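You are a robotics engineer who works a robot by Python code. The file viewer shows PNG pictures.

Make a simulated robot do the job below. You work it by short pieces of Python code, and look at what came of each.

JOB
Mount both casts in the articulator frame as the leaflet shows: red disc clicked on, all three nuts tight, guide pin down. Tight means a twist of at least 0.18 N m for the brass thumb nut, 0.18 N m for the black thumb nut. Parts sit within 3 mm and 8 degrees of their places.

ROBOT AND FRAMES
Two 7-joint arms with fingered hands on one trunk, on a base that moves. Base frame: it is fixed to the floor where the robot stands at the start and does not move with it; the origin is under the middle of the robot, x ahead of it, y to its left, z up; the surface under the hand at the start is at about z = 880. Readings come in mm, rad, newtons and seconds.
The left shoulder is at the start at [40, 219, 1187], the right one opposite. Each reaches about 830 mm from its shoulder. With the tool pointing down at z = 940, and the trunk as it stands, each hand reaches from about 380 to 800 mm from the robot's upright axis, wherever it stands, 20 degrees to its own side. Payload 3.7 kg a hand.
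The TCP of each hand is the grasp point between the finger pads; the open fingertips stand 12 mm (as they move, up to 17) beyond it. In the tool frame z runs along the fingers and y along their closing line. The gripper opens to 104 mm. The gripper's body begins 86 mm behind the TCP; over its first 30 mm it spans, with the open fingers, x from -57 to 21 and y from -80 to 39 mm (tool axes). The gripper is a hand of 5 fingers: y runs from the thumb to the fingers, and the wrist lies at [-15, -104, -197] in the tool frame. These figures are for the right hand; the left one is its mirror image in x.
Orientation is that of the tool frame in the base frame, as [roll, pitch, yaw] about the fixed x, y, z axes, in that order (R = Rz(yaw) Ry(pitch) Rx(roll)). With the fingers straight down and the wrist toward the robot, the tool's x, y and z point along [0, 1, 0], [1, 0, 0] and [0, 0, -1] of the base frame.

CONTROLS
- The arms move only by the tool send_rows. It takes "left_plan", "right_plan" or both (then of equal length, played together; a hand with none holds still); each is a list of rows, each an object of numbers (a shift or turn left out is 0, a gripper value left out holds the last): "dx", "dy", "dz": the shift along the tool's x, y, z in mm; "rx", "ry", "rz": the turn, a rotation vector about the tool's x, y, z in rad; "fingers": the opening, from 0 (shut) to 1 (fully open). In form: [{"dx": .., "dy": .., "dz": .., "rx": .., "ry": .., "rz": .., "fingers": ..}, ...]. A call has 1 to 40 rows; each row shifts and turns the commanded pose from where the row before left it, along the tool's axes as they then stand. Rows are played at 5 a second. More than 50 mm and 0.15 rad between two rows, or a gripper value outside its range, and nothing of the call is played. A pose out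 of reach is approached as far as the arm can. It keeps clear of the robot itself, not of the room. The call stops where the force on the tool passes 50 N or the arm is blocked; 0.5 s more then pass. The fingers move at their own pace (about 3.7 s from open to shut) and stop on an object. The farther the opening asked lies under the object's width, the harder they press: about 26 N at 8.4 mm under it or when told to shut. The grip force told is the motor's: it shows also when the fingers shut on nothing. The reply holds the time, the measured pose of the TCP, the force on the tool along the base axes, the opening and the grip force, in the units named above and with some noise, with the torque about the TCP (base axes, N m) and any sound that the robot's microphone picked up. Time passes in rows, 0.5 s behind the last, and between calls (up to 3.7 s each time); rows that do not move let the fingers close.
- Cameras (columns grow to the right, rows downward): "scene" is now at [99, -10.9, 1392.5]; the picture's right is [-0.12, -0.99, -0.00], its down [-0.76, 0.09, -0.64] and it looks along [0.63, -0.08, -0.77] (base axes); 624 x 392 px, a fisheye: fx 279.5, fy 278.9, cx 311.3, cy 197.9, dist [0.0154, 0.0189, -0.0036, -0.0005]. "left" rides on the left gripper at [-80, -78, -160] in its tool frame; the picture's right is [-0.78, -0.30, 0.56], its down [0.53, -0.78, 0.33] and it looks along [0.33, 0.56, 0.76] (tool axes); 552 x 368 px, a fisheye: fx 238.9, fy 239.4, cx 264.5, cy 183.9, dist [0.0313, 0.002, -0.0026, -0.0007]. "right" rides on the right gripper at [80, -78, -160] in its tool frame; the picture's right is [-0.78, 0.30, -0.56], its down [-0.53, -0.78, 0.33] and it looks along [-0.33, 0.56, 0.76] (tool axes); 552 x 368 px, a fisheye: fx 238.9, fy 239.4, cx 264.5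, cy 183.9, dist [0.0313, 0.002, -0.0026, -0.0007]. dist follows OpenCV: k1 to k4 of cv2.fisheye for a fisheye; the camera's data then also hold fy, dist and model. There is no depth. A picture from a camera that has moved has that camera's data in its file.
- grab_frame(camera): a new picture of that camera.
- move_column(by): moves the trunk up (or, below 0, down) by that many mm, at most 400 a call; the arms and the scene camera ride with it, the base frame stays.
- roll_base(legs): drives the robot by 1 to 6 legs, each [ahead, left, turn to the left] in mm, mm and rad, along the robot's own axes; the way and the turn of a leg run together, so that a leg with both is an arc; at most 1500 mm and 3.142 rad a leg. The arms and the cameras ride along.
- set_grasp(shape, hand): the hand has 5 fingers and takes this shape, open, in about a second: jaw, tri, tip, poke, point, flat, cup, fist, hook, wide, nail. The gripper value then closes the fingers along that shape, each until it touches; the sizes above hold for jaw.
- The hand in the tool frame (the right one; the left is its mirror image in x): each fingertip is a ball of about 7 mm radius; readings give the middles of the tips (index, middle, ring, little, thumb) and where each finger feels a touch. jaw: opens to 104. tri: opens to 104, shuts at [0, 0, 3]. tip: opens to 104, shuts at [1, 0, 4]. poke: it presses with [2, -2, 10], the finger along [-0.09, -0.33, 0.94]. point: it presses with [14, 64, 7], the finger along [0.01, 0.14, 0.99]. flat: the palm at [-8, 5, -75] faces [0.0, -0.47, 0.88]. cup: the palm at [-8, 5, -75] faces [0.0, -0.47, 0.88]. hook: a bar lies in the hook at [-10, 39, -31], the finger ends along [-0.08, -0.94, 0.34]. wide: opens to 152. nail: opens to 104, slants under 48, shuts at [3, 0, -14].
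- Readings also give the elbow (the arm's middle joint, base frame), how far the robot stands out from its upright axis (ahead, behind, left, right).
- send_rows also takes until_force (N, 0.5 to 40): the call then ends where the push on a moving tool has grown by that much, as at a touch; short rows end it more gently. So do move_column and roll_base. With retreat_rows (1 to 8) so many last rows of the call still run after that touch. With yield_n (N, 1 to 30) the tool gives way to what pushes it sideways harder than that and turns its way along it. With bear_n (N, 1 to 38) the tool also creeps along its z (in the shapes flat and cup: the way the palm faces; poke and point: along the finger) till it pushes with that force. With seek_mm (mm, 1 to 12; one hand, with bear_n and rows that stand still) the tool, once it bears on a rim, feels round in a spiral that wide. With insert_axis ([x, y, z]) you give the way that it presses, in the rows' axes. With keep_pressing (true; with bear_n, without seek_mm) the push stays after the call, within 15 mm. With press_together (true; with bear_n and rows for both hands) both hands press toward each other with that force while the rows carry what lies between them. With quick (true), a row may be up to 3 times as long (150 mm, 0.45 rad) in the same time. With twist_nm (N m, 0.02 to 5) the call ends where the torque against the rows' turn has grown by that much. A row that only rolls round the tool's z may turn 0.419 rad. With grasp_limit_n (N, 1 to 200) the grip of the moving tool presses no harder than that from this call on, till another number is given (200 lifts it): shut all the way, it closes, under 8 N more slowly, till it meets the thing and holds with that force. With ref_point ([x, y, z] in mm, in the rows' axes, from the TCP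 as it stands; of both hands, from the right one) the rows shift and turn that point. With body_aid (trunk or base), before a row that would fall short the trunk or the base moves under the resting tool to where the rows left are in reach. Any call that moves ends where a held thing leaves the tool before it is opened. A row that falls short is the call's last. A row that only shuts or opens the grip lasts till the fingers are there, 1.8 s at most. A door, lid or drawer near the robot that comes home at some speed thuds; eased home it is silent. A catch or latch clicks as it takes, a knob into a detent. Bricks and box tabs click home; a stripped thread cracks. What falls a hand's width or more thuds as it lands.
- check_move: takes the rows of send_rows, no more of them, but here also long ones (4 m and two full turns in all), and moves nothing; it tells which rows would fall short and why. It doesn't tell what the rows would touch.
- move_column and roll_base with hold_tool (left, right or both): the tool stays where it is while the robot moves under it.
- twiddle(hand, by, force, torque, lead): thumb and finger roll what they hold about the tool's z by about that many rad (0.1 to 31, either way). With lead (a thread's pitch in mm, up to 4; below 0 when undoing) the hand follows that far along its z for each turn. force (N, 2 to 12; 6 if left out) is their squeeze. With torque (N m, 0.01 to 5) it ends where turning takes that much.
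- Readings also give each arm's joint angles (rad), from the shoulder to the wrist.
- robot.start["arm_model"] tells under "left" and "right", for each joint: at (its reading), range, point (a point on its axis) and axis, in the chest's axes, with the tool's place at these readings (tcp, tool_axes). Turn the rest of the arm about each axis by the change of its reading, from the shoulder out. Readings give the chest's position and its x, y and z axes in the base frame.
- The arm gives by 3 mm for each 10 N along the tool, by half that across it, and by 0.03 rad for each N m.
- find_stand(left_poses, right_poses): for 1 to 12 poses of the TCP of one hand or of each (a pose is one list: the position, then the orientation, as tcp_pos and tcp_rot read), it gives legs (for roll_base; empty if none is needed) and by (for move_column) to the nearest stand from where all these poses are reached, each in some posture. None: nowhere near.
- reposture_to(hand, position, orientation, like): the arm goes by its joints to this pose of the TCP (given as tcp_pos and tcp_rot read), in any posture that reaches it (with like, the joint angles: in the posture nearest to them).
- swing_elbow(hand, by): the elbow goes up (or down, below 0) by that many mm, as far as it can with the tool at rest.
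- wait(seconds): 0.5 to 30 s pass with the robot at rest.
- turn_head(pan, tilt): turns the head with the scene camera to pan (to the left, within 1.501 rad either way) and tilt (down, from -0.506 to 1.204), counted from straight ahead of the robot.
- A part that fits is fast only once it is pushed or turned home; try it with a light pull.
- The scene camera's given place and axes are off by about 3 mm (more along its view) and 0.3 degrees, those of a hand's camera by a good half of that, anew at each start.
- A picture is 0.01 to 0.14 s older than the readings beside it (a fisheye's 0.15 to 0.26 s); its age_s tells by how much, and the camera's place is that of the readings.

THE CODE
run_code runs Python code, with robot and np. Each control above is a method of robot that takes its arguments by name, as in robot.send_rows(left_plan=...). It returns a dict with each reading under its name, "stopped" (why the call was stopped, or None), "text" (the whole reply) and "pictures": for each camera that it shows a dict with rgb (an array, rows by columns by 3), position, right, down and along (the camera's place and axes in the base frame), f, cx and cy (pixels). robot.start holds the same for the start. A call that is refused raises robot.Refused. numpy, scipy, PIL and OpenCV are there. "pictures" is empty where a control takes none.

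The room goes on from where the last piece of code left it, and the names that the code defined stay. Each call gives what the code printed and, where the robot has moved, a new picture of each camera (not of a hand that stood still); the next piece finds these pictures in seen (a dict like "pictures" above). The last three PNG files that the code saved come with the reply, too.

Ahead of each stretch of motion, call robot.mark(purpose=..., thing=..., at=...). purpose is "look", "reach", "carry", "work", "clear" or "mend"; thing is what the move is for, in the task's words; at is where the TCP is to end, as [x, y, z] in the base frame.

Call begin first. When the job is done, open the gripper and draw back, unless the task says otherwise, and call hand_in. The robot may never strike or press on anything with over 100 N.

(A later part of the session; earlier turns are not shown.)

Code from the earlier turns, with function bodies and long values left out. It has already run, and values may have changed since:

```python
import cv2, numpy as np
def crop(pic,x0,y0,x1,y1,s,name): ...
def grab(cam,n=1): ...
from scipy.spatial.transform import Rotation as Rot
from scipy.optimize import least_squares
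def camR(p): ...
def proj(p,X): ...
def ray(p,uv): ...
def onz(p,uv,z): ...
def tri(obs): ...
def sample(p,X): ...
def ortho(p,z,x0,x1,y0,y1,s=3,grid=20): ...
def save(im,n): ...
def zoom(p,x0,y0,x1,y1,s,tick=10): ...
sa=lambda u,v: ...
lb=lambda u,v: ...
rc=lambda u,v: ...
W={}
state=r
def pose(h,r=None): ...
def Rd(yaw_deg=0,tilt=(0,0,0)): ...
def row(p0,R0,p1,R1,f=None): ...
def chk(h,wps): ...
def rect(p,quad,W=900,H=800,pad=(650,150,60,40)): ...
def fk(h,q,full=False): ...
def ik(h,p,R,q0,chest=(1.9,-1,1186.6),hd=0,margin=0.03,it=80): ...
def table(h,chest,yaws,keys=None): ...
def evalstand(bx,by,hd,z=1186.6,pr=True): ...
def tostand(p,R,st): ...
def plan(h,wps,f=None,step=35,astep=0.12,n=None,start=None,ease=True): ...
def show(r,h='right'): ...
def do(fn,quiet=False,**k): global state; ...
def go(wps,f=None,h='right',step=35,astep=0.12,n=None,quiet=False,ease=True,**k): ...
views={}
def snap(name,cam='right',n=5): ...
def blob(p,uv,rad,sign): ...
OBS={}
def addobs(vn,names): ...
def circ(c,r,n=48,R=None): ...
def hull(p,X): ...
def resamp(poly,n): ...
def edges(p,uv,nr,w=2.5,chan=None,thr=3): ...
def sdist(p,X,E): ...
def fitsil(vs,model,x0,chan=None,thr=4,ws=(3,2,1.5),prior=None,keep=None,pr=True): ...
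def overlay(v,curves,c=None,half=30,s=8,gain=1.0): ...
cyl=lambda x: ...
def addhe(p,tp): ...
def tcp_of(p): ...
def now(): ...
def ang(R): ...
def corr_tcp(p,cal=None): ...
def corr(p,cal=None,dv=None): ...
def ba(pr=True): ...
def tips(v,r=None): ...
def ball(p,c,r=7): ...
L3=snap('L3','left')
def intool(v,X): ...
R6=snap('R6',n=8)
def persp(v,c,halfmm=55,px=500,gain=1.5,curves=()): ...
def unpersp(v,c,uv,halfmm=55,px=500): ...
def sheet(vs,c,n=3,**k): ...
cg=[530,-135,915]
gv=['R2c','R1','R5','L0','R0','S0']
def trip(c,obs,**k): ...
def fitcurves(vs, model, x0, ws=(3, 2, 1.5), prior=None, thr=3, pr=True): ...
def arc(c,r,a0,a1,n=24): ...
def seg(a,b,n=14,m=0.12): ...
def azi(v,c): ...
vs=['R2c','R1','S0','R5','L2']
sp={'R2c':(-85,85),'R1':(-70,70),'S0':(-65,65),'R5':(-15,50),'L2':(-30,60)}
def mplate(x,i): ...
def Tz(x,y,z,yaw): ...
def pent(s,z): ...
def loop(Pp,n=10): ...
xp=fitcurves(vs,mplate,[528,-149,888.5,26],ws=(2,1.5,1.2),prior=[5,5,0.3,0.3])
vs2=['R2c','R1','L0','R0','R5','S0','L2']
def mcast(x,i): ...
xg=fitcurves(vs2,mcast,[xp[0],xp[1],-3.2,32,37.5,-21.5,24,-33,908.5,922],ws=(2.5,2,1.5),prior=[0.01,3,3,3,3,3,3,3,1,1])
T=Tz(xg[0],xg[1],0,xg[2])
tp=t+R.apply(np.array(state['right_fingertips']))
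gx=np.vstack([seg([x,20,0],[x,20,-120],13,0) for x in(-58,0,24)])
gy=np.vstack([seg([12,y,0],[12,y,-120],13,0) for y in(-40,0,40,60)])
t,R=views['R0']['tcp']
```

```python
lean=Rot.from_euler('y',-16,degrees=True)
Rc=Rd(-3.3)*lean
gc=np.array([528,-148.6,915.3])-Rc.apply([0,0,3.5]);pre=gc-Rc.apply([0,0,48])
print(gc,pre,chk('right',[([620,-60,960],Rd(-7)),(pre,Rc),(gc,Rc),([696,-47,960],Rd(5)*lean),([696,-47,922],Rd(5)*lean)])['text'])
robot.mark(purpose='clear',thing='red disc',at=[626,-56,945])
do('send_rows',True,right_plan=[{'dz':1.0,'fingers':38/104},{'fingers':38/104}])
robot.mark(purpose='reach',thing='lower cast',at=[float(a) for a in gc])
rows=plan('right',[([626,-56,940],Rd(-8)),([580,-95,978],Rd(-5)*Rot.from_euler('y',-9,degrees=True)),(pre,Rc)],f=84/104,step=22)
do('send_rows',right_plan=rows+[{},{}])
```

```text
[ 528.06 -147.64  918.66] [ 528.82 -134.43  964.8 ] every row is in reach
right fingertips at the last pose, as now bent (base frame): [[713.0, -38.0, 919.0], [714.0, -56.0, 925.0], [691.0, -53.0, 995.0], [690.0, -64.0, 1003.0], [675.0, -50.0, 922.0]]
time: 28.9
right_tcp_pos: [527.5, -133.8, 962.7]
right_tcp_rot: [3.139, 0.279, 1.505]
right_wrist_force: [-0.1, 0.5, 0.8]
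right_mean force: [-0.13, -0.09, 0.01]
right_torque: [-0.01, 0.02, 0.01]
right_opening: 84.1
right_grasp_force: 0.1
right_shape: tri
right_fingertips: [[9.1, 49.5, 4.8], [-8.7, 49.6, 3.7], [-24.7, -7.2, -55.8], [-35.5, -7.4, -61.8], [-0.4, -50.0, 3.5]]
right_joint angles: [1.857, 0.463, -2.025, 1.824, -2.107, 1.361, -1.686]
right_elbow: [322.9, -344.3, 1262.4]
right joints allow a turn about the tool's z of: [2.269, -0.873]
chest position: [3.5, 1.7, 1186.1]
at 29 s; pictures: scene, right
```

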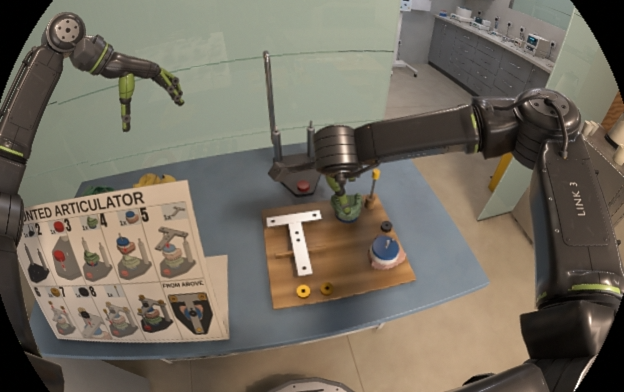

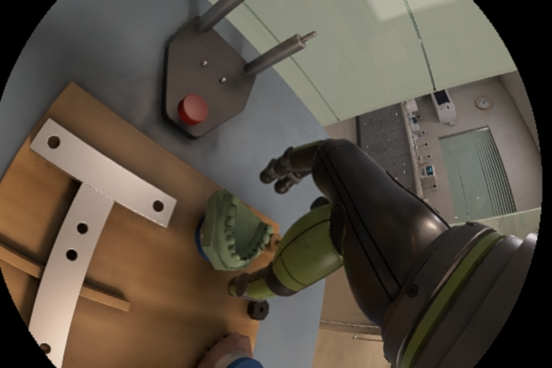

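```python
R7=snap('R7',n=8);L5=snap('L5','left',8);S5=snap('S5','scene',8)
addobs('R7',['T_L','T_R','T_k','T_s'])
for k in('pinL','pinR'):print(k,blob(L5,OBS[('L2',k)],1.4,1)-blob(L3,OBS[('L2',k)],1.4,1))
for k in('T_L','T_R'):print(k,blob(L5,OBS[('L2',k)],1.6,-1)-blob(L3,OBS[('L2',k)],1.6,-1))
ba(['R7','T_L','T_R'])
for k in('pinL','pinR'):u=proj(corr(R7),W[k]);print(k,blob(R7,u,1.8,1)-u)
xd=fitsil(['R7','L5','S5'],cyl,[628,-53.5,895,906.5,15.6],chan=(1,-1.5,0))
T=Tz(530,-148.7,0,-3.3);sh=[31.6,40,-23.6,24.1,-35.6]
save(sheet(['R7','S5'],[527,-149,925],n=2,px=750,halfmm=70,curves=[circ(xp[:3],xp[3]),T(loop(pent(sh,922))),T(loop(pent(sh,908.5))),tips('R7')]),'a.png')
save(sheet(['R7','L5'],[660,-50,900],n=2,px=750,halfmm=70,curves=[cyl(xd)]),'b.png')
```

```text
pinL [-0.19 -0.17]
pinR [-0.27  0.09]
T_L [0.02 0.11]
T_R [-0.16  0.2 ]
scene [ 2.61  0.71  1.63 -1.99  1.85 -0.93] [1.63 1.8  1.86 2.81 2.38 2.39]
left [ 0.46  0.05  1.21 -1.74  1.33 -0.3 ] [0.91 0.88 1.11 1.61 1.93 1.69]
right [ 0.96  0.91  2.61 -0.79 -2.44  1.45] [0.72 0.59 0.89 1.41 1.38 1.24]
T_L [509.81  25.41 908.78] [0.57 0.51 1.02]
T_R [516.92 -70.17 908.87] [0.62 0.56 0.99]
R7 [ 0.85 -0.26  0.2   0.09 -0.64 -0.73] chi 0.37
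pinL [-0.46  0.71]
pinR [-0.29  0.5 ]
fit [626.97 -55.07 893.24 903.89  16.05] n [70, 66, 70] med [np.float64(0.18), np.float64(0.28), np.float64(0.15)]
at 29 s; pictures: a.png, b.png
```

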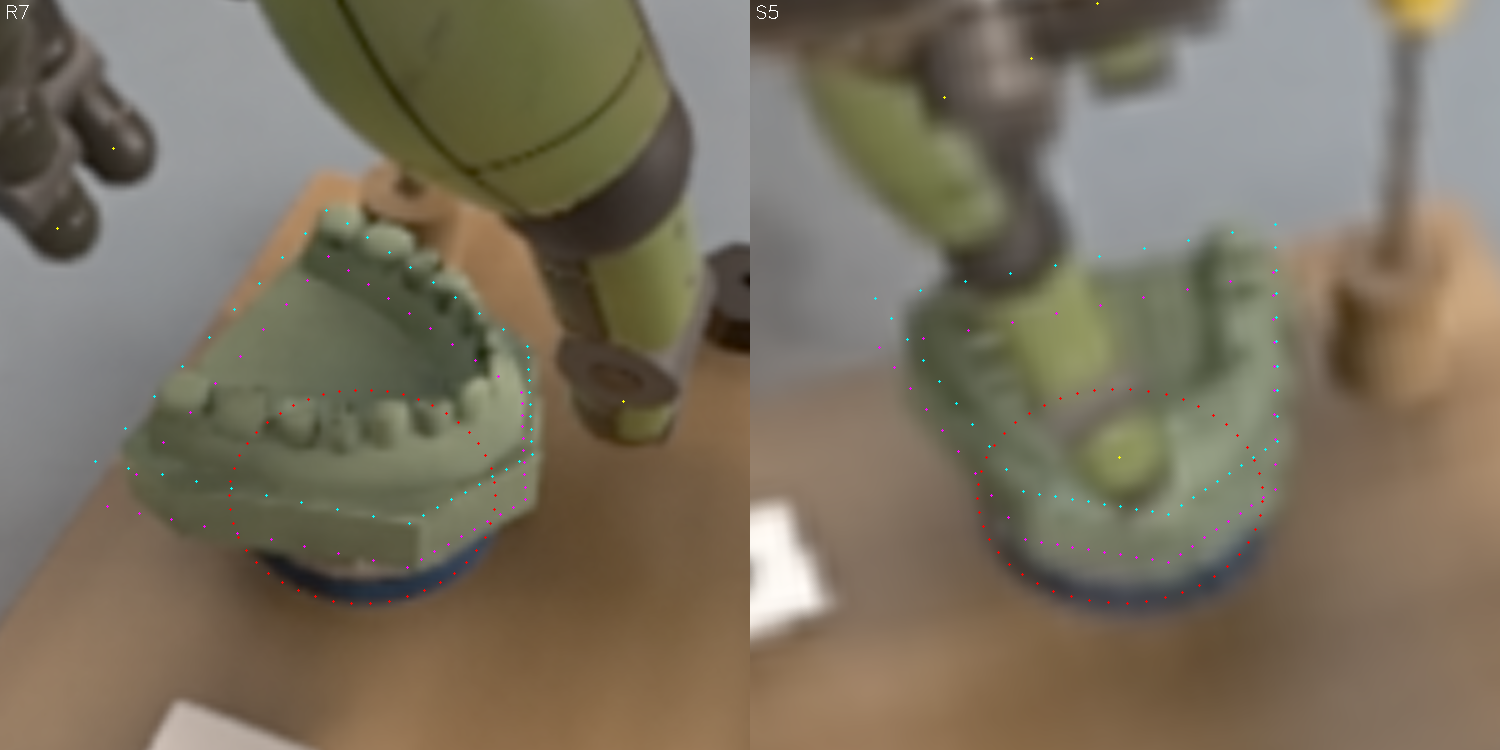

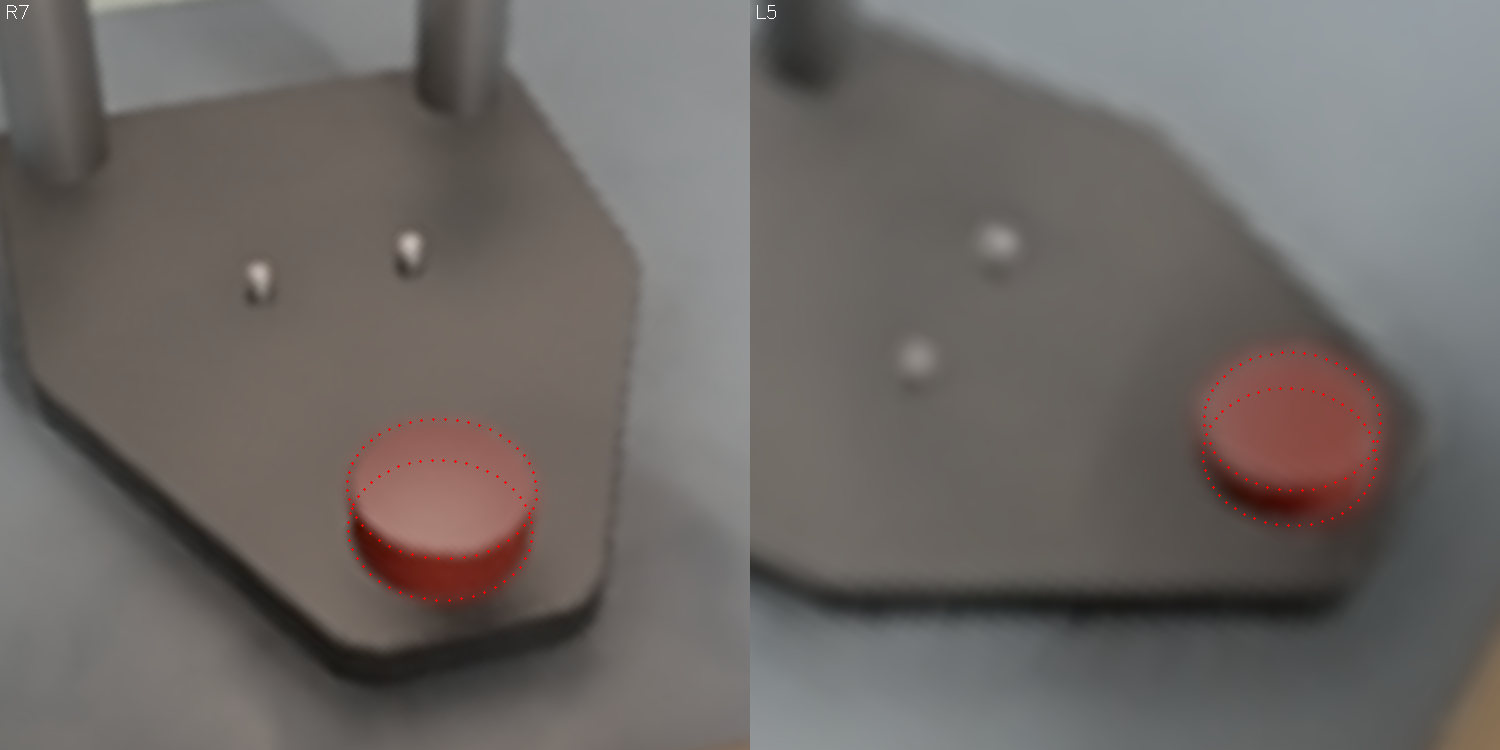

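```python
def hept(s,z):
    b,wb,xs,ws,xm,wm,xf=s[:7];return np.array([[b,wb,z],[xs,ws,z],[xm,wm,z],[xf,0,z],[xm,-wm,z],[xs,-ws,z],[b,-wb,z]])
vs2=['R7','R2c','R1','L0','R0','R5','S0','L2']
sp.update(R7=(-45,60),L0=(0,25))
mix=lambda a,b,t:a*(1-t)+b*t
def castcurves(T,s,v):
    U=T(hept(s,s[8]));Lo=T(hept(s,s[7]))
    o=[seg(U[6],U[0],14,0.3 if v not in('R5','L2') else 0.1)]
    if v in('R2c','R1'):o+=[seg(U[2],Lo[2],5,.25),seg(U[4],Lo[4],5,.25),seg(Lo[1],mix(Lo[1],Lo[2],.4),6),seg(Lo[2],Lo[3],8)]
    if v=='R7':o+=[seg(U[2],Lo[2],6,.2),seg(U[3],Lo[3],6,.2),seg(U[3],U[4],8),seg(Lo[1],mix(Lo[1],Lo[2],.25),5),seg(mix(Lo[1],Lo[2],.3),Lo[2],8),seg(Lo[2],Lo[3],10),seg(mix(U[1],U[2],.7),U[2],5)]
    if v=='L0':o+=[seg(U[4],mix(U[4],U[5],.5),8),seg(Lo[1],mix(Lo[1],Lo[2],.5),8),seg(U[3],U[4],8,.2),seg(Lo[0],Lo[1],4,.2)]
    if v=='R5':o+=[seg(U[0],Lo[0],5,.25),seg(Lo[0],Lo[1],5,.2),seg(Lo[1],mix(Lo[1],Lo[2],.5),8)]
    if v=='R0':o+=[seg(U[2],U[1],10),seg(Lo[4],Lo[5],10),seg(U[2],U[3],6,.2),seg(U[0],U[1],4,.2)]
    if v in sp:
        c=T([0,0,0]);a=azi(v,c);o+=[arc(c,s[9],a+sp[v][0],a+sp[v][1],max(4,(sp[v][1]-sp[v][0])//6))]
    return [(c,None) for c in o]
xg=fitcurves(vs2,lambda x,i:castcurves(Tz(*x[:4]),x[4:],vs2[i]),[529,-149.5,887,-3.3,31,35,20,39,-23.6,24.5,-36,19,32.5,28],ws=(2.5,2,1.5,1.2),prior=[3,3,.7,3]+[3]*9+[.3])
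T=Tz(*xg[:4]);sg=xg[4:]
def castwire(T,s=None):
    s=sg if s is None else s
    return [T(circ([0,0,0],s[9])),T(loop(hept(s,s[8]))),T(loop(hept(s,s[7])))]
save(sheet(vs2[:6],[527,-149,912],curves=castwire(T)),'a.png')
```

```text
fit [ 528.95 -149.93  887.4    -3.53   32.29   36.02   18.08   39.01  -24.12   24.08  -36.08   18.73   33.03   27.72] n [71, 64, 55, 42, 32, 40, 31, 26] med [0.15, 0.1, 0.1, 0.17, 0.26, 0.15, 0.09, 0.18]
at 29 s; pictures: a.png
```

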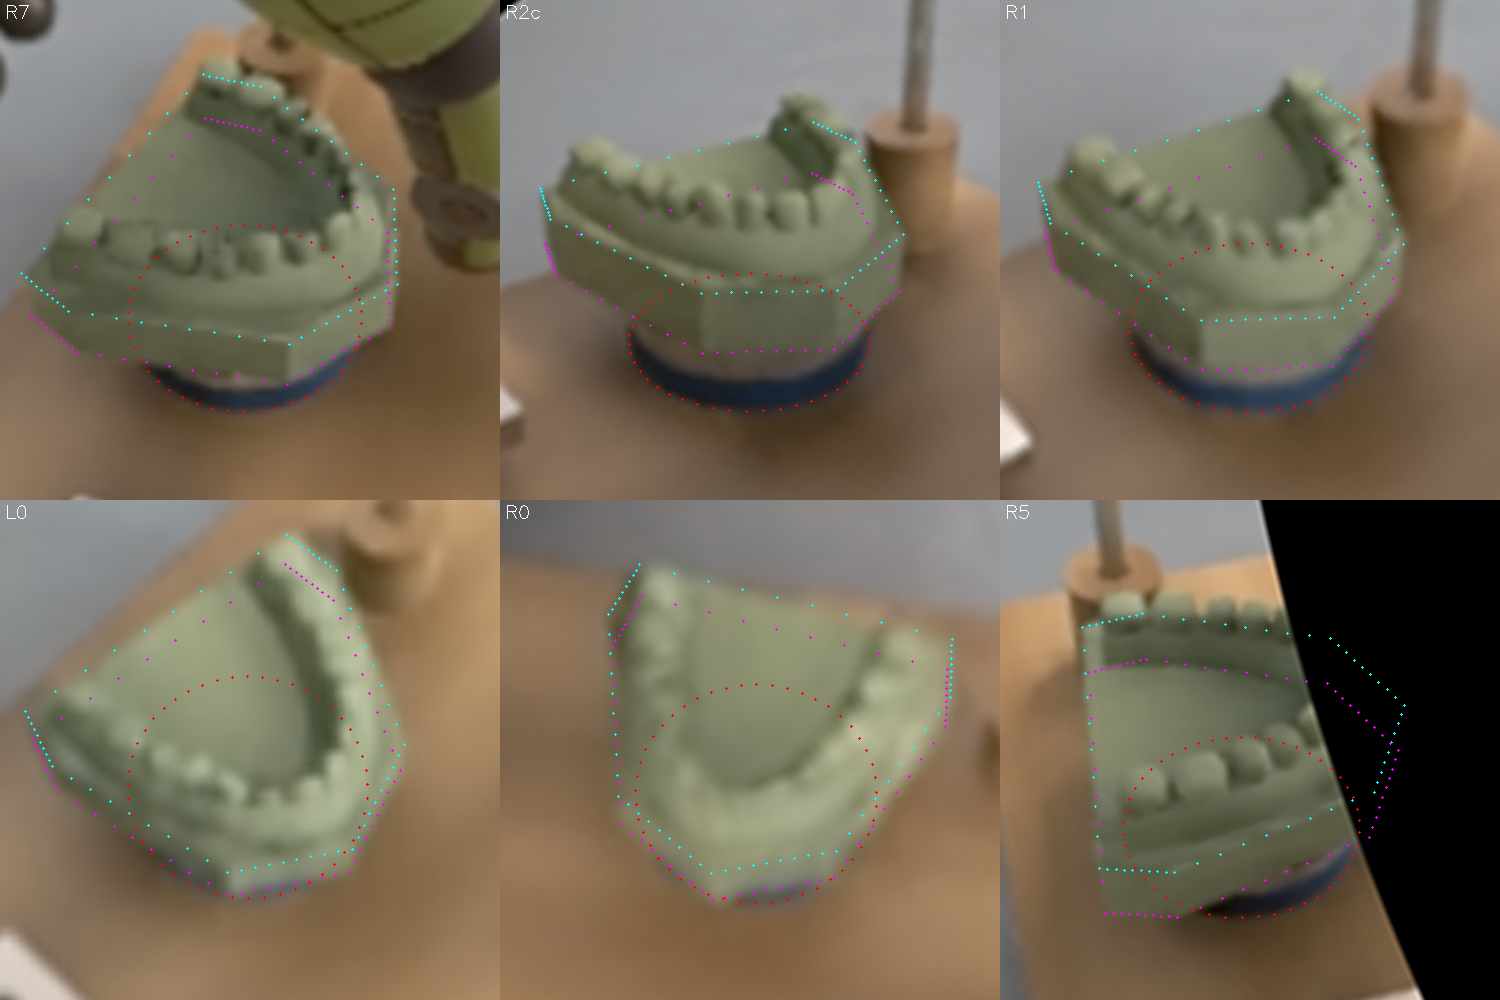

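```python
Rc=Rd(-3.5)*lean
gc=np.array([527.2,-149.4,914.2])-Rc.apply([0,0,3.7])
robot.mark(purpose='reach',thing='lower cast',at=[float(a) for a in gc])
rows=plan('right',[(gc,Rc)],f=80/104,step=9)
do('send_rows',right_plan=rows,until_force=3);print(gc)
R8=snap('R8',n=8);S6=snap('S6','scene',8)
save(sheet(['R8','S6'],[527,-159,945],n=2,px=750,halfmm=80,curves=castwire(T)+[tips('R8')]),'a.png')
```

```text
time: 31.3
right_tcp_pos: [527.7, -148.4, 918.4]
right_tcp_rot: [3.139, 0.28, 1.513]
right_wrist_force: [0.0, 0.9, -0.8]
right_torque: [0.01, 0.01, -0.01]
right_opening: 78.0
right_grasp_force: 0.1
right_shape: tri
right_fingertips: [[9.8, 47.6, 4.1], [-8.6, 46.7, 3.6], [-25.2, -7.4, -54.4], [-35.5, -7.4, -61.8], [-0.5, -46.7, 3.3]]
right_joint angles: [1.777, 0.485, -2.077, 1.822, -2.21, 1.306, -1.646]
right_elbow: [324.5, -350.1, 1235.8]
right joints allow a turn about the tool's z of: [2.443, -0.873]
chest position: [3.5, 1.5, 1186.1]
[ 527.26 -148.38  917.76]
at 31 s; pictures: scene, right, a.png
```

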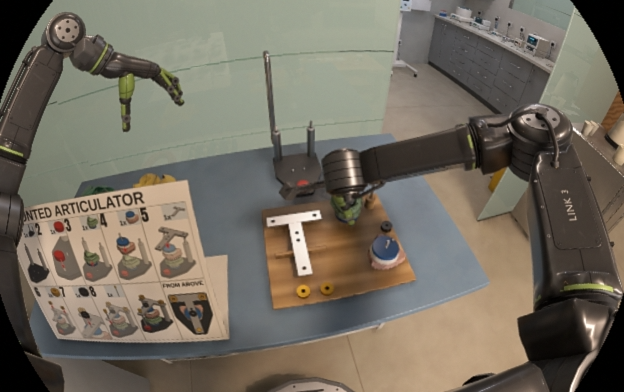

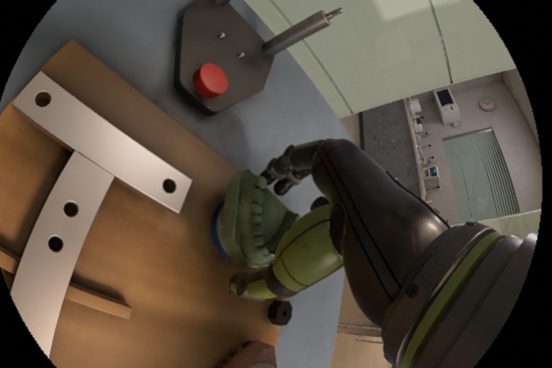

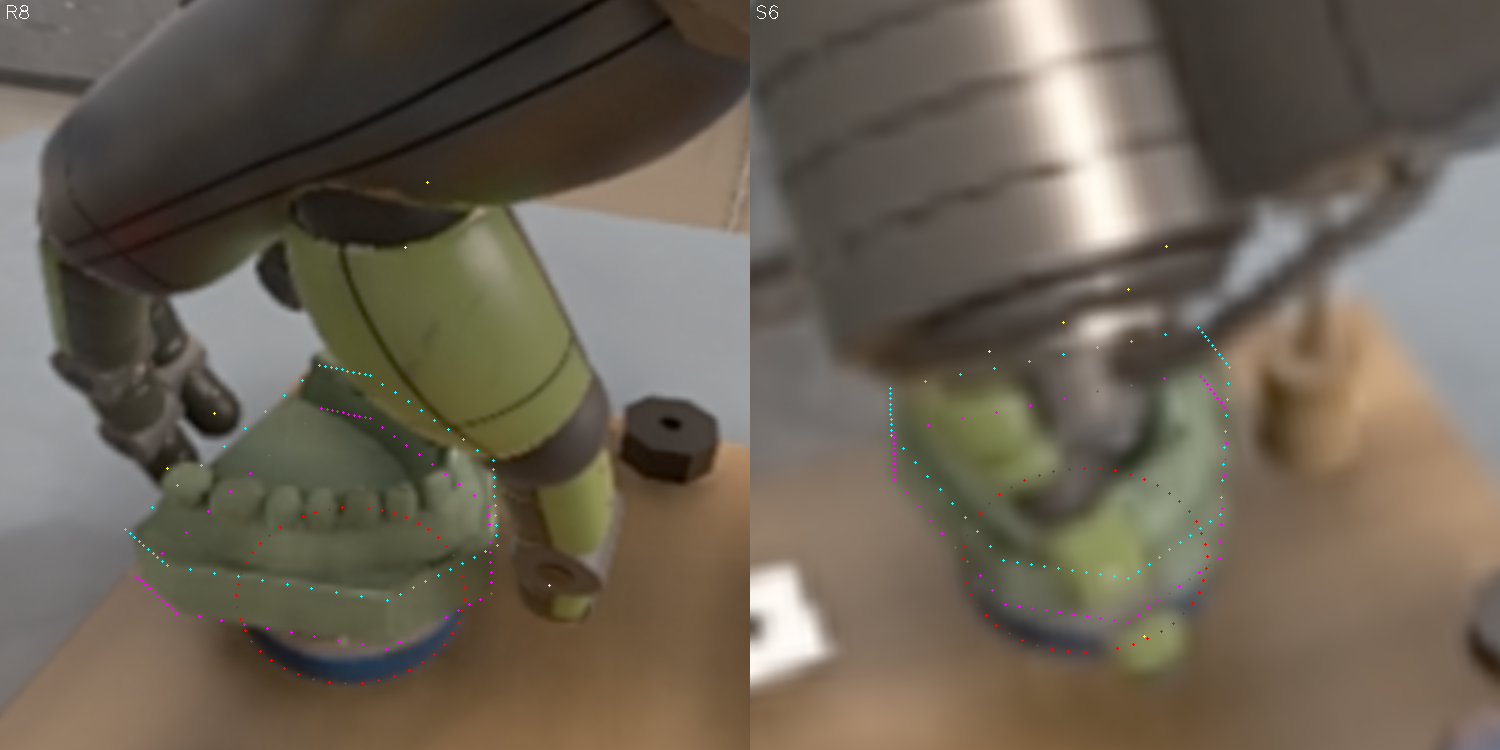

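```python
R8=snap('R8',n=8);R8['sig']=2
do('send_rows',right_plan=[{'fingers':56/104},{},{}],grasp_limit_n=20)
```

```text
time: 33.2
right_tcp_pos: [527.9, -148.1, 918.3]
right_tcp_rot: [3.139, 0.28, 1.513]
right_wrist_force: [0.5, 0.4, -0.3]
right_mean force: [-0.17, -0.19, -0.05]
right_torque: [0.02, 0.02, 0.01]
right_opening: 60.2
right_grasp_force: 16.6
right_shape: tri
right_fingertips: [[8.5, 38.0, 4.3], [-9.5, 38.1, 4.2], [-25.1, -7.2, -64.7], [-36.8, -7.7, -69.3], [0.2, -39.7, 2.7]]
right_touch: [[9.4, 32.4, 3.4], [-8.4, 32.4, 4.0], -, -, [1.0, -34.2, 3.4]]
right_joint angles: [1.777, 0.483, -2.077, 1.822, -2.21, 1.306, -1.646]
right_elbow: [324.5, -350.1, 1235.8]
right joints allow a turn about the tool's z of: [2.443, -0.873]
chest position: [3.6, 1.6, 1186.1]
at 33 s; pictures: scene, right
```

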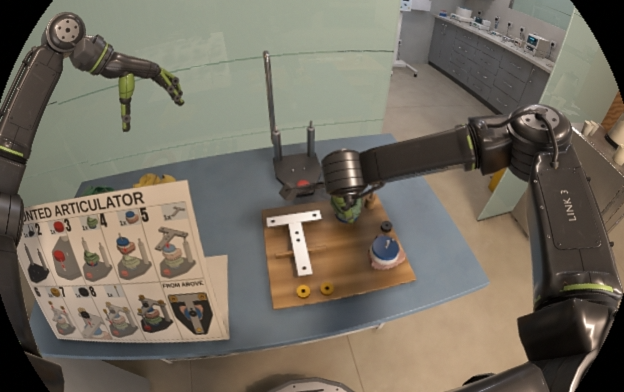

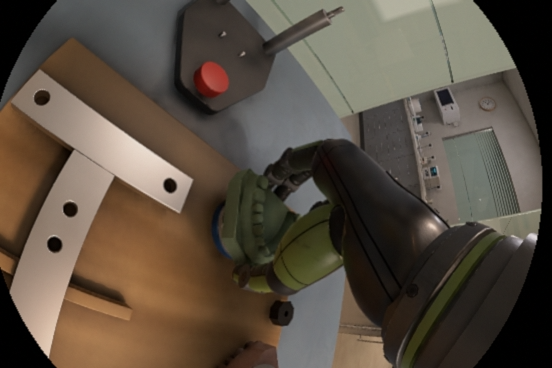

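```python
R9=snap('R9',n=8);addobs('R9',['T_L','T_R','T_k','T_s'])
OBS[('R6','pinL')]=blob(R6,proj(corr(R6),W['pinL']),2.6,1)
ba(['R9','R6','R5','pinL','pinR','snap'])
def sides(p,c,r,z0,z1,n=12):
    d=p['position'][:2]-np.array(c[:2]);D=np.linalg.norm(d);a=np.arctan2(d[1],d[0]);b=np.arccos(r/D)
    return [seg([c[0]+r*np.cos(a+s*b),c[1]+r*np.sin(a+s*b),z0],[c[0]+r*np.cos(a+s*b),c[1]+r*np.sin(a+s*b),z1],n,0) for s in(1,-1)]
vs3=['R5','R6','L0','L2','R0','S0','R7','R9']
def mframe(x,i):
    T=Tz(x[0],x[1],0,x[2]);v=vs3[i];o=[]
    for s in((1,-1) if v not in('R7','R9') else (-1,)):
        c=T([x[3],s*x[4],0]);o+=sides(views[v],c,x[5],915,982)
        if v[0]=='R' and v!='R0':
            a=azi(v,c);o+=[arc(c+[0,0,x[6]],x[5],a-70,a+70,10)]+sides(views[v],c,x[7],996,1006,4)
    return [(c,None) for c in o]
mid=(W['pinL']+W['pinR'])/2
xf=fitcurves(vs3,mframe,[mid[0],mid[1],5,62,48,10.8,988,4],ws=(2.5,2,1.5),prior=[3,3,3,.01,1,1,3,1])
print(mid,np.degrees(np.arctan2(*(mid-W['snap'])[1::-1])))
TF=Tz(xf[0],xf[1],0,xf[2])
def framewire(TF):
    return [TF(np.vstack([circ([62,s*48,z],r,20) for s in(1,-1) for z,r in((893.5,10.8),(xf[6],10.8),(1009,4))])),TF(np.vstack([circ([0,s*16,z],2.5,12) for s in(1,-1) for z in(893.5,899.5)])),TF(circ([-70,0,904.5],16))]
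save(sheet(['R5','R6','R9'],[715,-47,940],halfmm=90,px=520,curves=framewire(TF)),'a.png')
save(sheet(['R5','R6','R9'],[697,-47,897],halfmm=26,px=520,curves=framewire(TF)),'b.png')
def heldcurves(T,s,az):
    U=T(hept(s,s[8]));Lo=T(hept(s,s[7]))
    o=[seg(U[6],U[0],10,0.35),seg(U[2],Lo[2],6,.2),seg(Lo[0],Lo[1],5,.2),seg(Lo[1],mix(Lo[1],Lo[2],.25),5),seg(mix(Lo[1],Lo[2],.3),Lo[2],10),seg(Lo[2],mix(Lo[2],Lo[3],.8),8),T(arc([0,0,0],s[9],az-50,az+55,20))]
    return [(c,None) for c in o]
x9=fitcurves(['R9'],lambda x,i:heldcurves(Tz(*x),sg,115),xg[:4],ws=(2.5,2,1.5),prior=[3,3,0.2,3],thr=1.5)
save(sheet(['R9'],[527,-149,915],n=1,px=800,halfmm=55,gain=1.9,curves=castwire(Tz(*x9))),'c.png')
```

```text
scene [ 2.42  0.48  0.7  -1.47  1.59 -1.61] [1.62 1.79 1.84 2.8  2.37 2.37]
left [-0.07 -0.01  0.21 -1.92  0.65 -0.7 ] [0.89 0.87 1.06 1.59 1.91 1.67]
right [ 1.28  0.79  1.72  0.11 -2.19  1.14] [0.67 0.52 0.84 1.31 1.32 1.19]
pinL [697.49 -32.26 899.01] [0.93 0.6  1.4 ]
pinR [699.62 -64.25 899.79] [0.92 0.65 1.36]
snap [627.78 -54.54 898.61] [0.74 0.58 1.21]
R5 [-0.28  0.24 -0.1   0.12  0.41  0.12] chi 0.87
R6 [-0.3  -0.61 -0.   -0.08  0.04 -0.59] chi 0.82
R9 [-0.19  0.26 -0.26 -0.27  0.01  0.16] chi 0.29
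fit [698.45 -48.93   5.94  62.    48.51  10.8  988.18   3.72] n [79, 83, 45, 47, 44, 43, 40, 40] med [0.13, 0.15, 0.12, 0.16, 0.44, 0.14, 0.24, 0.11]
[698.55 -48.26 899.4 ] 5.071114996395734
fit [ 528.73 -149.1   888.94   -4.49] n [57] med [0.14]
at 33 s; pictures: a.png, b.png, c.png
```

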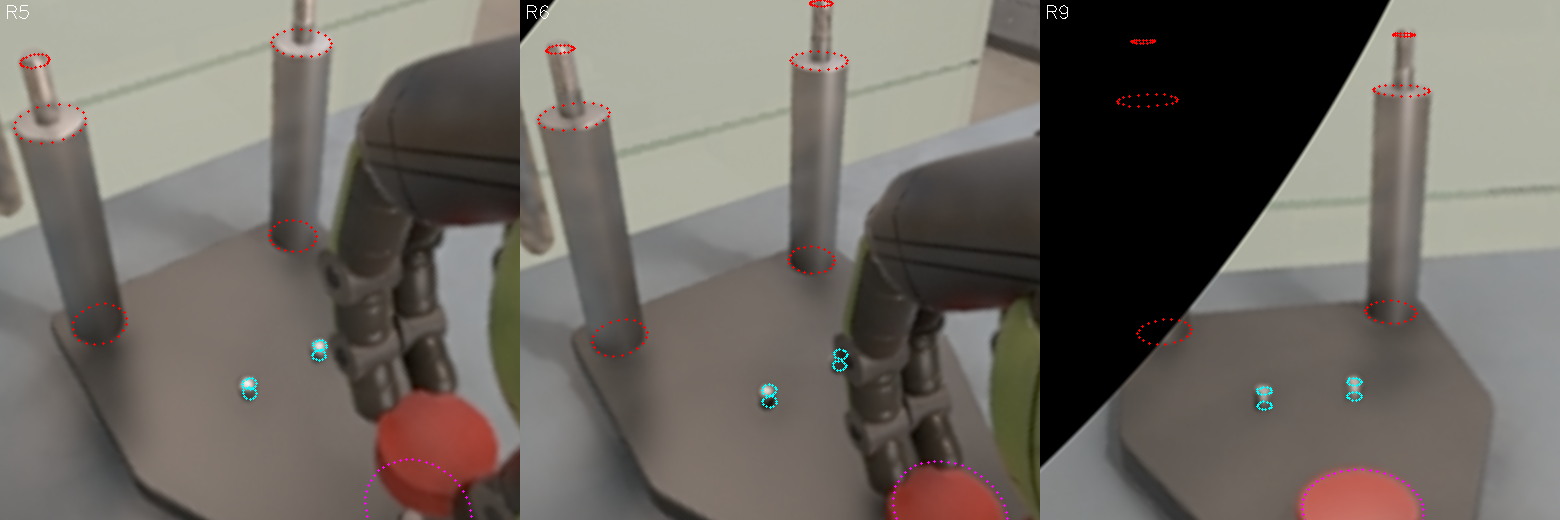

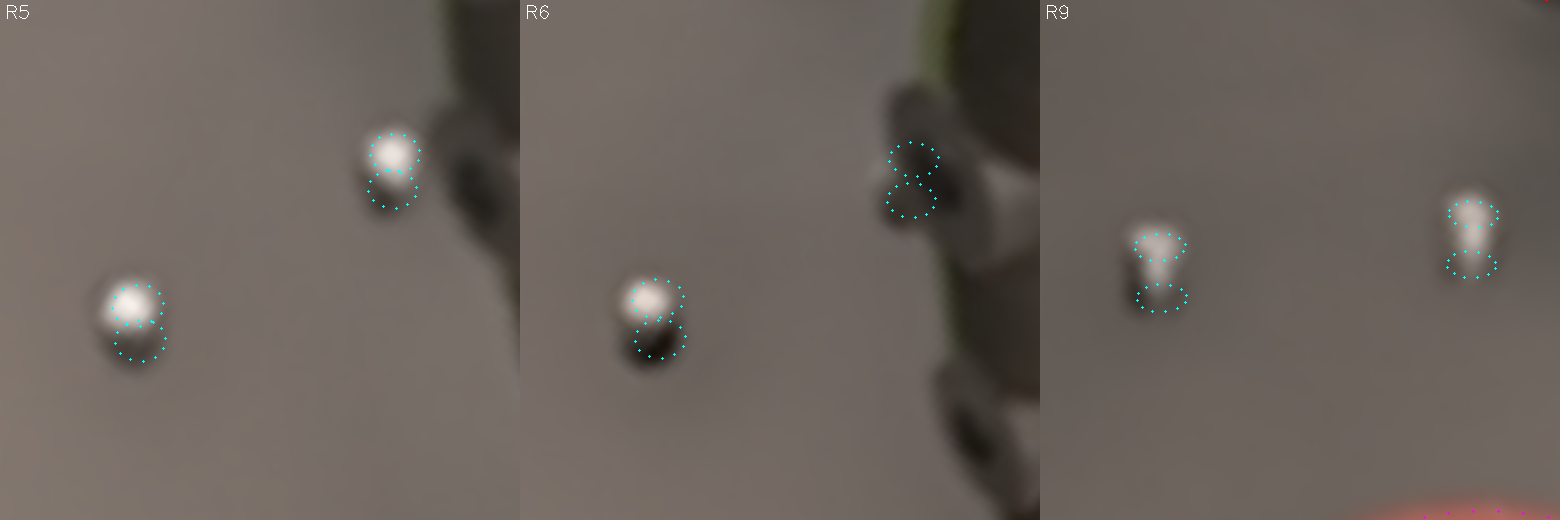

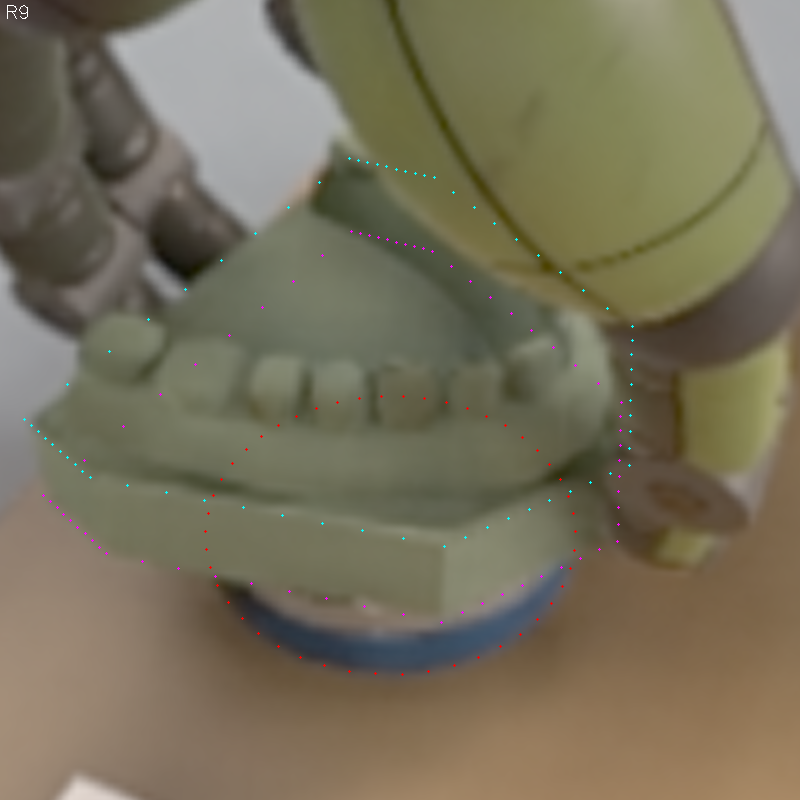

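```python
def rel(Tt,p,R):return Tt[1].inv().apply(np.array(p)-Tt[0]),Tt[1].inv()*R
def tool_for(g,p,R):
    Rt=R*g[1].inv();return np.array(p,float)-Rt.apply(g[0]),Rt
Z=lambda a:Rot.from_euler('z',a,degrees=True)
g_low=rel(corr(R9)['T'],[528.8,-149.3,888.5],Z(-4.0))
wps=[tool_for(g_low,[529,-143,918],Z(-4)),tool_for(g_low,[600,-85,945],Z(0)),tool_for(g_low,[698.3,-48.4,922],Z(5.2))]
print(chk('right',wps+[tool_for(g_low,[698.3,-48.4,890],Z(5.2))])['text'])
robot.mark(purpose='carry',thing='lower cast',at=[float(a) for a in tool_for(g_low,[698.3,-48.4,894],Z(5.2))[0]])
do('send_rows',right_plan=plan('right',wps,step=20)+[{},{}])
```

```text
every row is in reach
right fingertips at the last pose, as now bent (base frame): [[734.0, -37.0, 914.0], [736.0, -53.0, 918.0], [690.0, -55.0, 988.0], [692.0, -65.0, 996.0], [657.0, -52.0, 917.0]]
time: 37.7
right_tcp_pos: [697.4, -48.5, 951.6]
right_tcp_rot: [-3.137, 0.279, 1.678]
right_wrist_force: [0.5, -0.2, -2.4]
right_mean force: [0.09, -0.13, -1.79]
right_torque: [0.01, 0.01, -0.02]
right_opening: 60.9
right_grasp_force: 15.5
right_shape: tri
right_fingertips: [[8.9, 37.1, 3.7], [-9.5, 37.6, 4.2], [-25.9, -4.1, -66.8], [-37.5, -6.4, -70.5], [0.2, -39.7, 2.7]]
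right_touch: [[8.2, 33.0, 4.3], [-8.8, 32.8, 3.5], -, -, [0.1, -35.3, 3.5]]
right_joint angles: [1.63, -0.007, -1.918, 0.757, -1.93, 1.045, -2.372]
right_elbow: [357.9, -199.1, 1199.4]
right joints allow a turn about the tool's z of: [0.524, -0.349]
chest position: [5.7, 1.6, 1186.2]
at 38 s; pictures: scene, right
```

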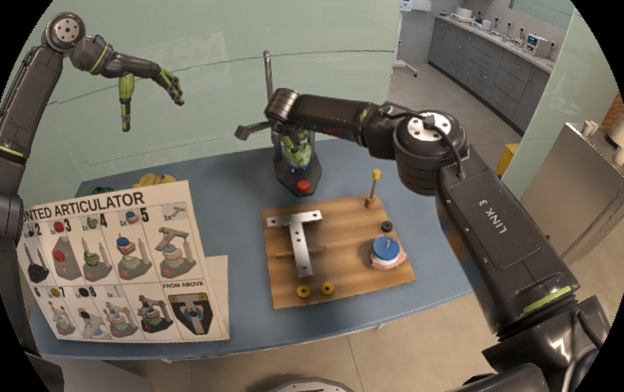

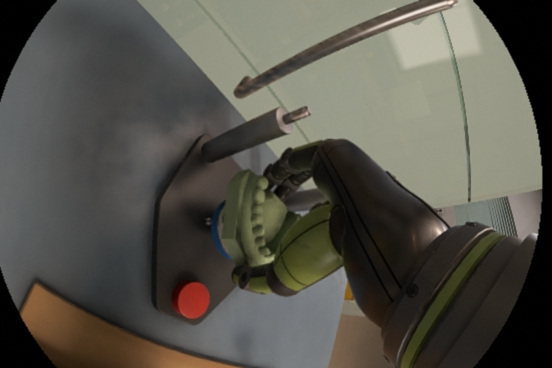

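```python
R10=snap('R10',n=8)
def objpose(v,g):
    t,R=corr(views[v])['T'];return t+R.apply(g[0]),R*g[1]
def TT(p,R):return lambda X:R.apply(np.asarray(X,float))+p
p0,Q0=objpose('R10',g_low);print(p0,Q0.as_euler('zyx',degrees=True))
x10=fitcurves(['R10'],lambda x,i:heldcurves(TT(p0+x[:3],Z(x[3])*Q0),sg,123),[0,0,0,0],ws=(2.5,2,1.5),prior=[3,3,0.2,3],thr=1.5)
xd=fitsil(['R10'],cyl,[628,-54.5,893.5,905,15.8],chan=(1,-1.5,0),prior=[3,3,.1,.1,.5])
xd2=fitsil(['R10','R7','R9'],cyl,[628,-54.5,893.5,905,15.8],chan=(1,-1.5,0))
TF=Tz(698.4,-48.4,0,5.2)
save(sheet(['R10'],[695,-47,935],n=1,px=1200,halfmm=105,gain=1.7,curves=castwire(TT(p0,Q0))+framewire(TF)),'a.png')
save(sheet(['R10'],[697,-32,899],n=1,px=600,halfmm=25,gain=1.9,curves=castwire(TT(p0,Q0))+framewire(TF)),'b.png')
```

```text
[698.52 -49.75 922.05] [5.27 0.36 0.05]
fit [-0.53  0.09  0.43  0.06] n [60] med [0.15]
fit [627.58 -56.86 893.5  905.    16.  ] n [67] med [np.float64(0.12)]
fit [626.21 -54.56 894.98 906.68  15.74] n [46, 70, 70] med [np.float64(0.75), np.float64(0.2), np.float64(0.14)]
at 38 s; pictures: a.png, b.png
```

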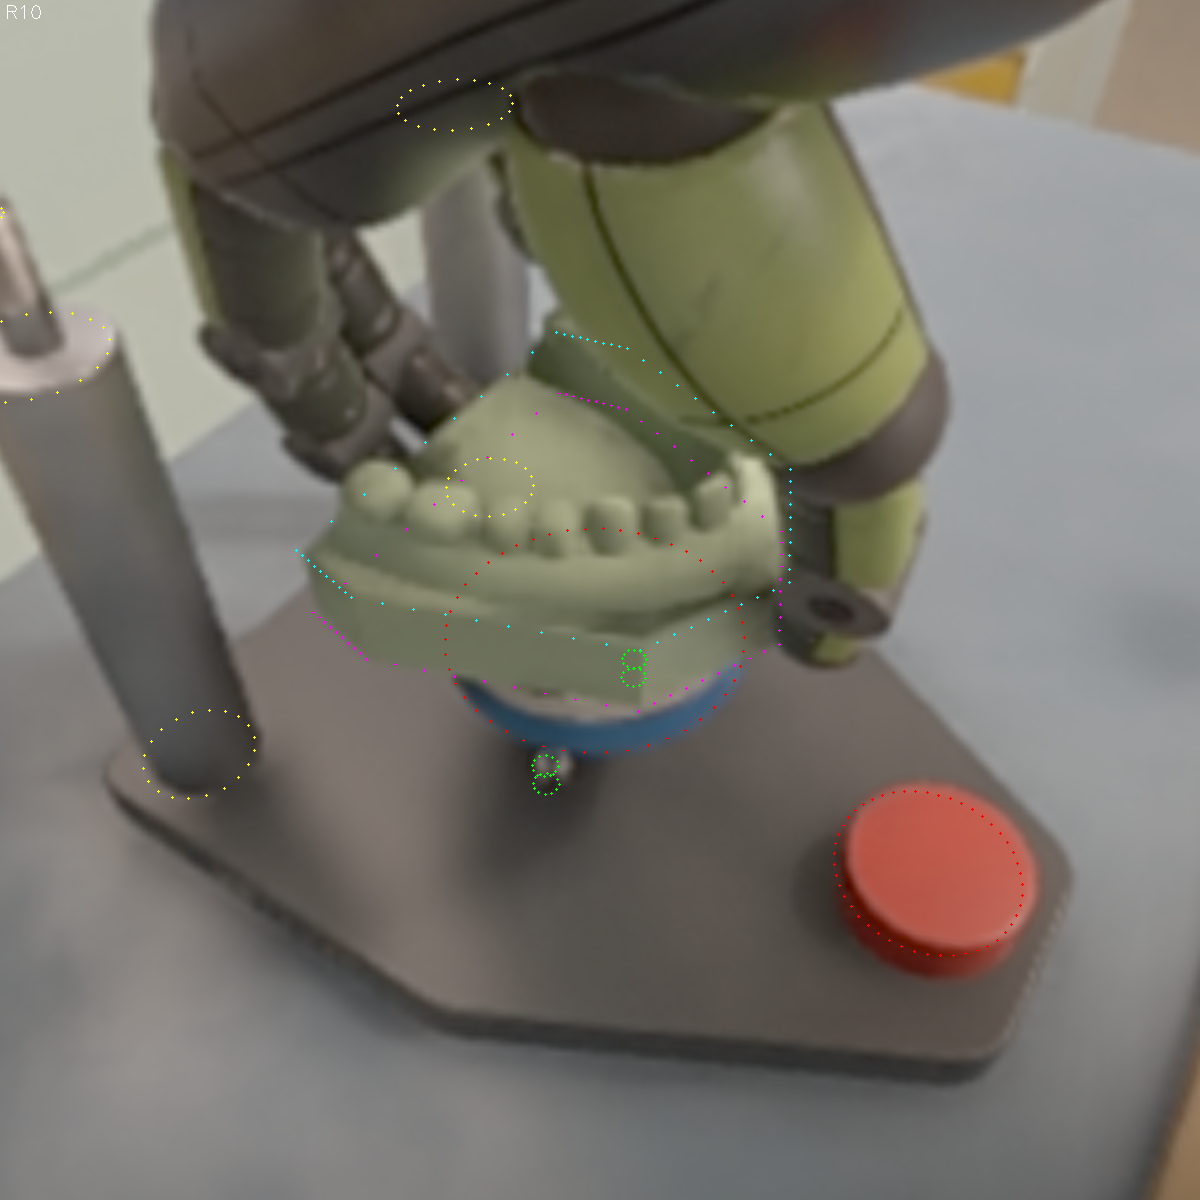

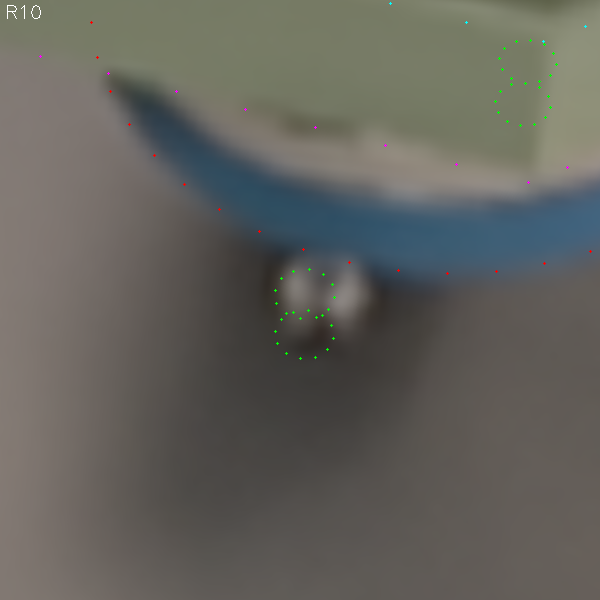

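```python
def rmove(d,yaw=0,n=None,about=None,f=None,step=8,still=0,quiet=False,ease=True,rot=None,**k):
    p,R=pose('right');dR=Z(yaw) if rot is None else rot
    q=p+np.array(d,float)
    if about is not None:q=q+(dR.apply(p-about)-(p-about))
    return do('send_rows',quiet,right_plan=plan('right',[(q,dR*R)],f,step,n=n,ease=ease)+[{}]*still,**k)
rmove([-0.6,0,-18],step=5,still=1)
```

```text
time: 39.1
right_tcp_pos: [696.0, -47.3, 932.6]
right_tcp_rot: [-3.136, 0.279, 1.678]
right_wrist_force: [0.4, -0.1, 0.1]
right_torque: [0.03, 0.03, -0.01]
right_opening: 60.9
right_grasp_force: 15.8
right_shape: tri
right_fingertips: [[8.9, 37.1, 3.7], [-9.5, 37.6, 4.2], [-25.9, -4.1, -66.8], [-37.5, -6.4, -70.5], [0.2, -39.7, 2.7]]
right_touch: [[8.8, 32.8, 3.6], [-9.2, 32.5, 4.4], -, -, [0.4, -34.3, 2.6]]
right_joint angles: [1.599, -0.017, -1.93, 0.742, -1.948, 1.021, -2.358]
right_elbow: [355.2, -194.0, 1189.7]
right joints allow a turn about the tool's z of: [0.524, -0.349]
chest position: [5.7, 1.7, 1186.2]
at 39 s; pictures: scene, right
```

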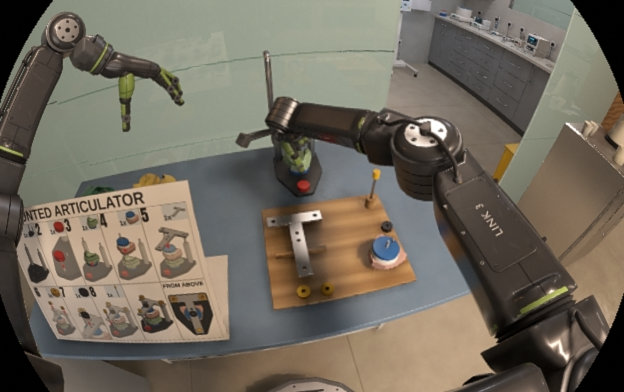

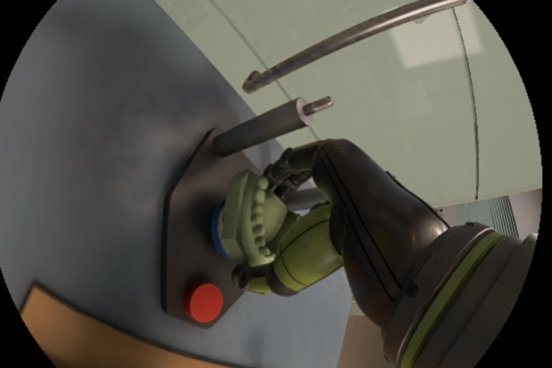

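```python
R11=snap('R11',n=8)
def framefit(v,x0=(698.4,-48.4,0,5.2),prior=(3,3,0.5,0.15),posts=(1,),disc=True,zr=(915,982),top=True):
    def m(x,i):
        T=Tz(*x);o=[]
        for s in posts:
            c=T([62,s*48.2,0]);o+=[(q,None) for q in sides(views[v],c,10.85,zr[0],zr[1],14)]
            a=azi(v,c)
            if top:o+=[(arc(c+[0,0,988.2],10.85,a-70,a+70,14),None)]
        if disc:
            c=T([-70.3,0,0]);a=azi(v,c);o+=[(arc(c+[0,0,905.3],15.9,a+100,a+260,16),None),(arc(c+[0,0,905.3],15.7,a-70,a+70,12),None)]
        return o
    return fitcurves([v],m,x0,ws=(3.5,2,1.5),prior=prior,thr=1.5)
for v in('R10','R11'):
    xF=framefit(v)
    p0,Q0=objpose(v,g_low)
    x10=fitcurves([v],lambda x,i:heldcurves(TT(p0+x[:3],Z(x[3])*Q0),sg,123),[0,0,0,0],ws=(2.5,2,1.5),prior=[3,3,0.2,3],thr=1.5)
    print(v,'cast',p0+x10[:3],Q0.as_euler('zyx',degrees=True),'need',xF[:2]-(p0+x10[:3])[:2])
save(sheet(['R11'],[695,-47,935],n=1,px=1200,halfmm=105,gain=1.7,curves=castwire(TT(p0+x10[:3],Q0))+framewire(Tz(*xF))),'a.png')
```

```text
fit [697.3  -49.59   1.59   5.08] n [70] med [0.1]
fit [-0.53  0.09  0.43  0.06] n [60] med [0.15]
R10 cast [698.   -49.66 922.48] [5.27 0.36 0.05] need [-0.69  0.07]
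fit [697.25 -48.41   0.12   5.3 ] n [70] med [0.13]
fit [-0.81  0.44  0.97 -0.06] n [60] med [0.14]
R11 cast [696.28 -48.12 904.02] [5.31 0.44 0.01] need [ 0.97 -0.3 ]
at 39 s; pictures: a.png
```

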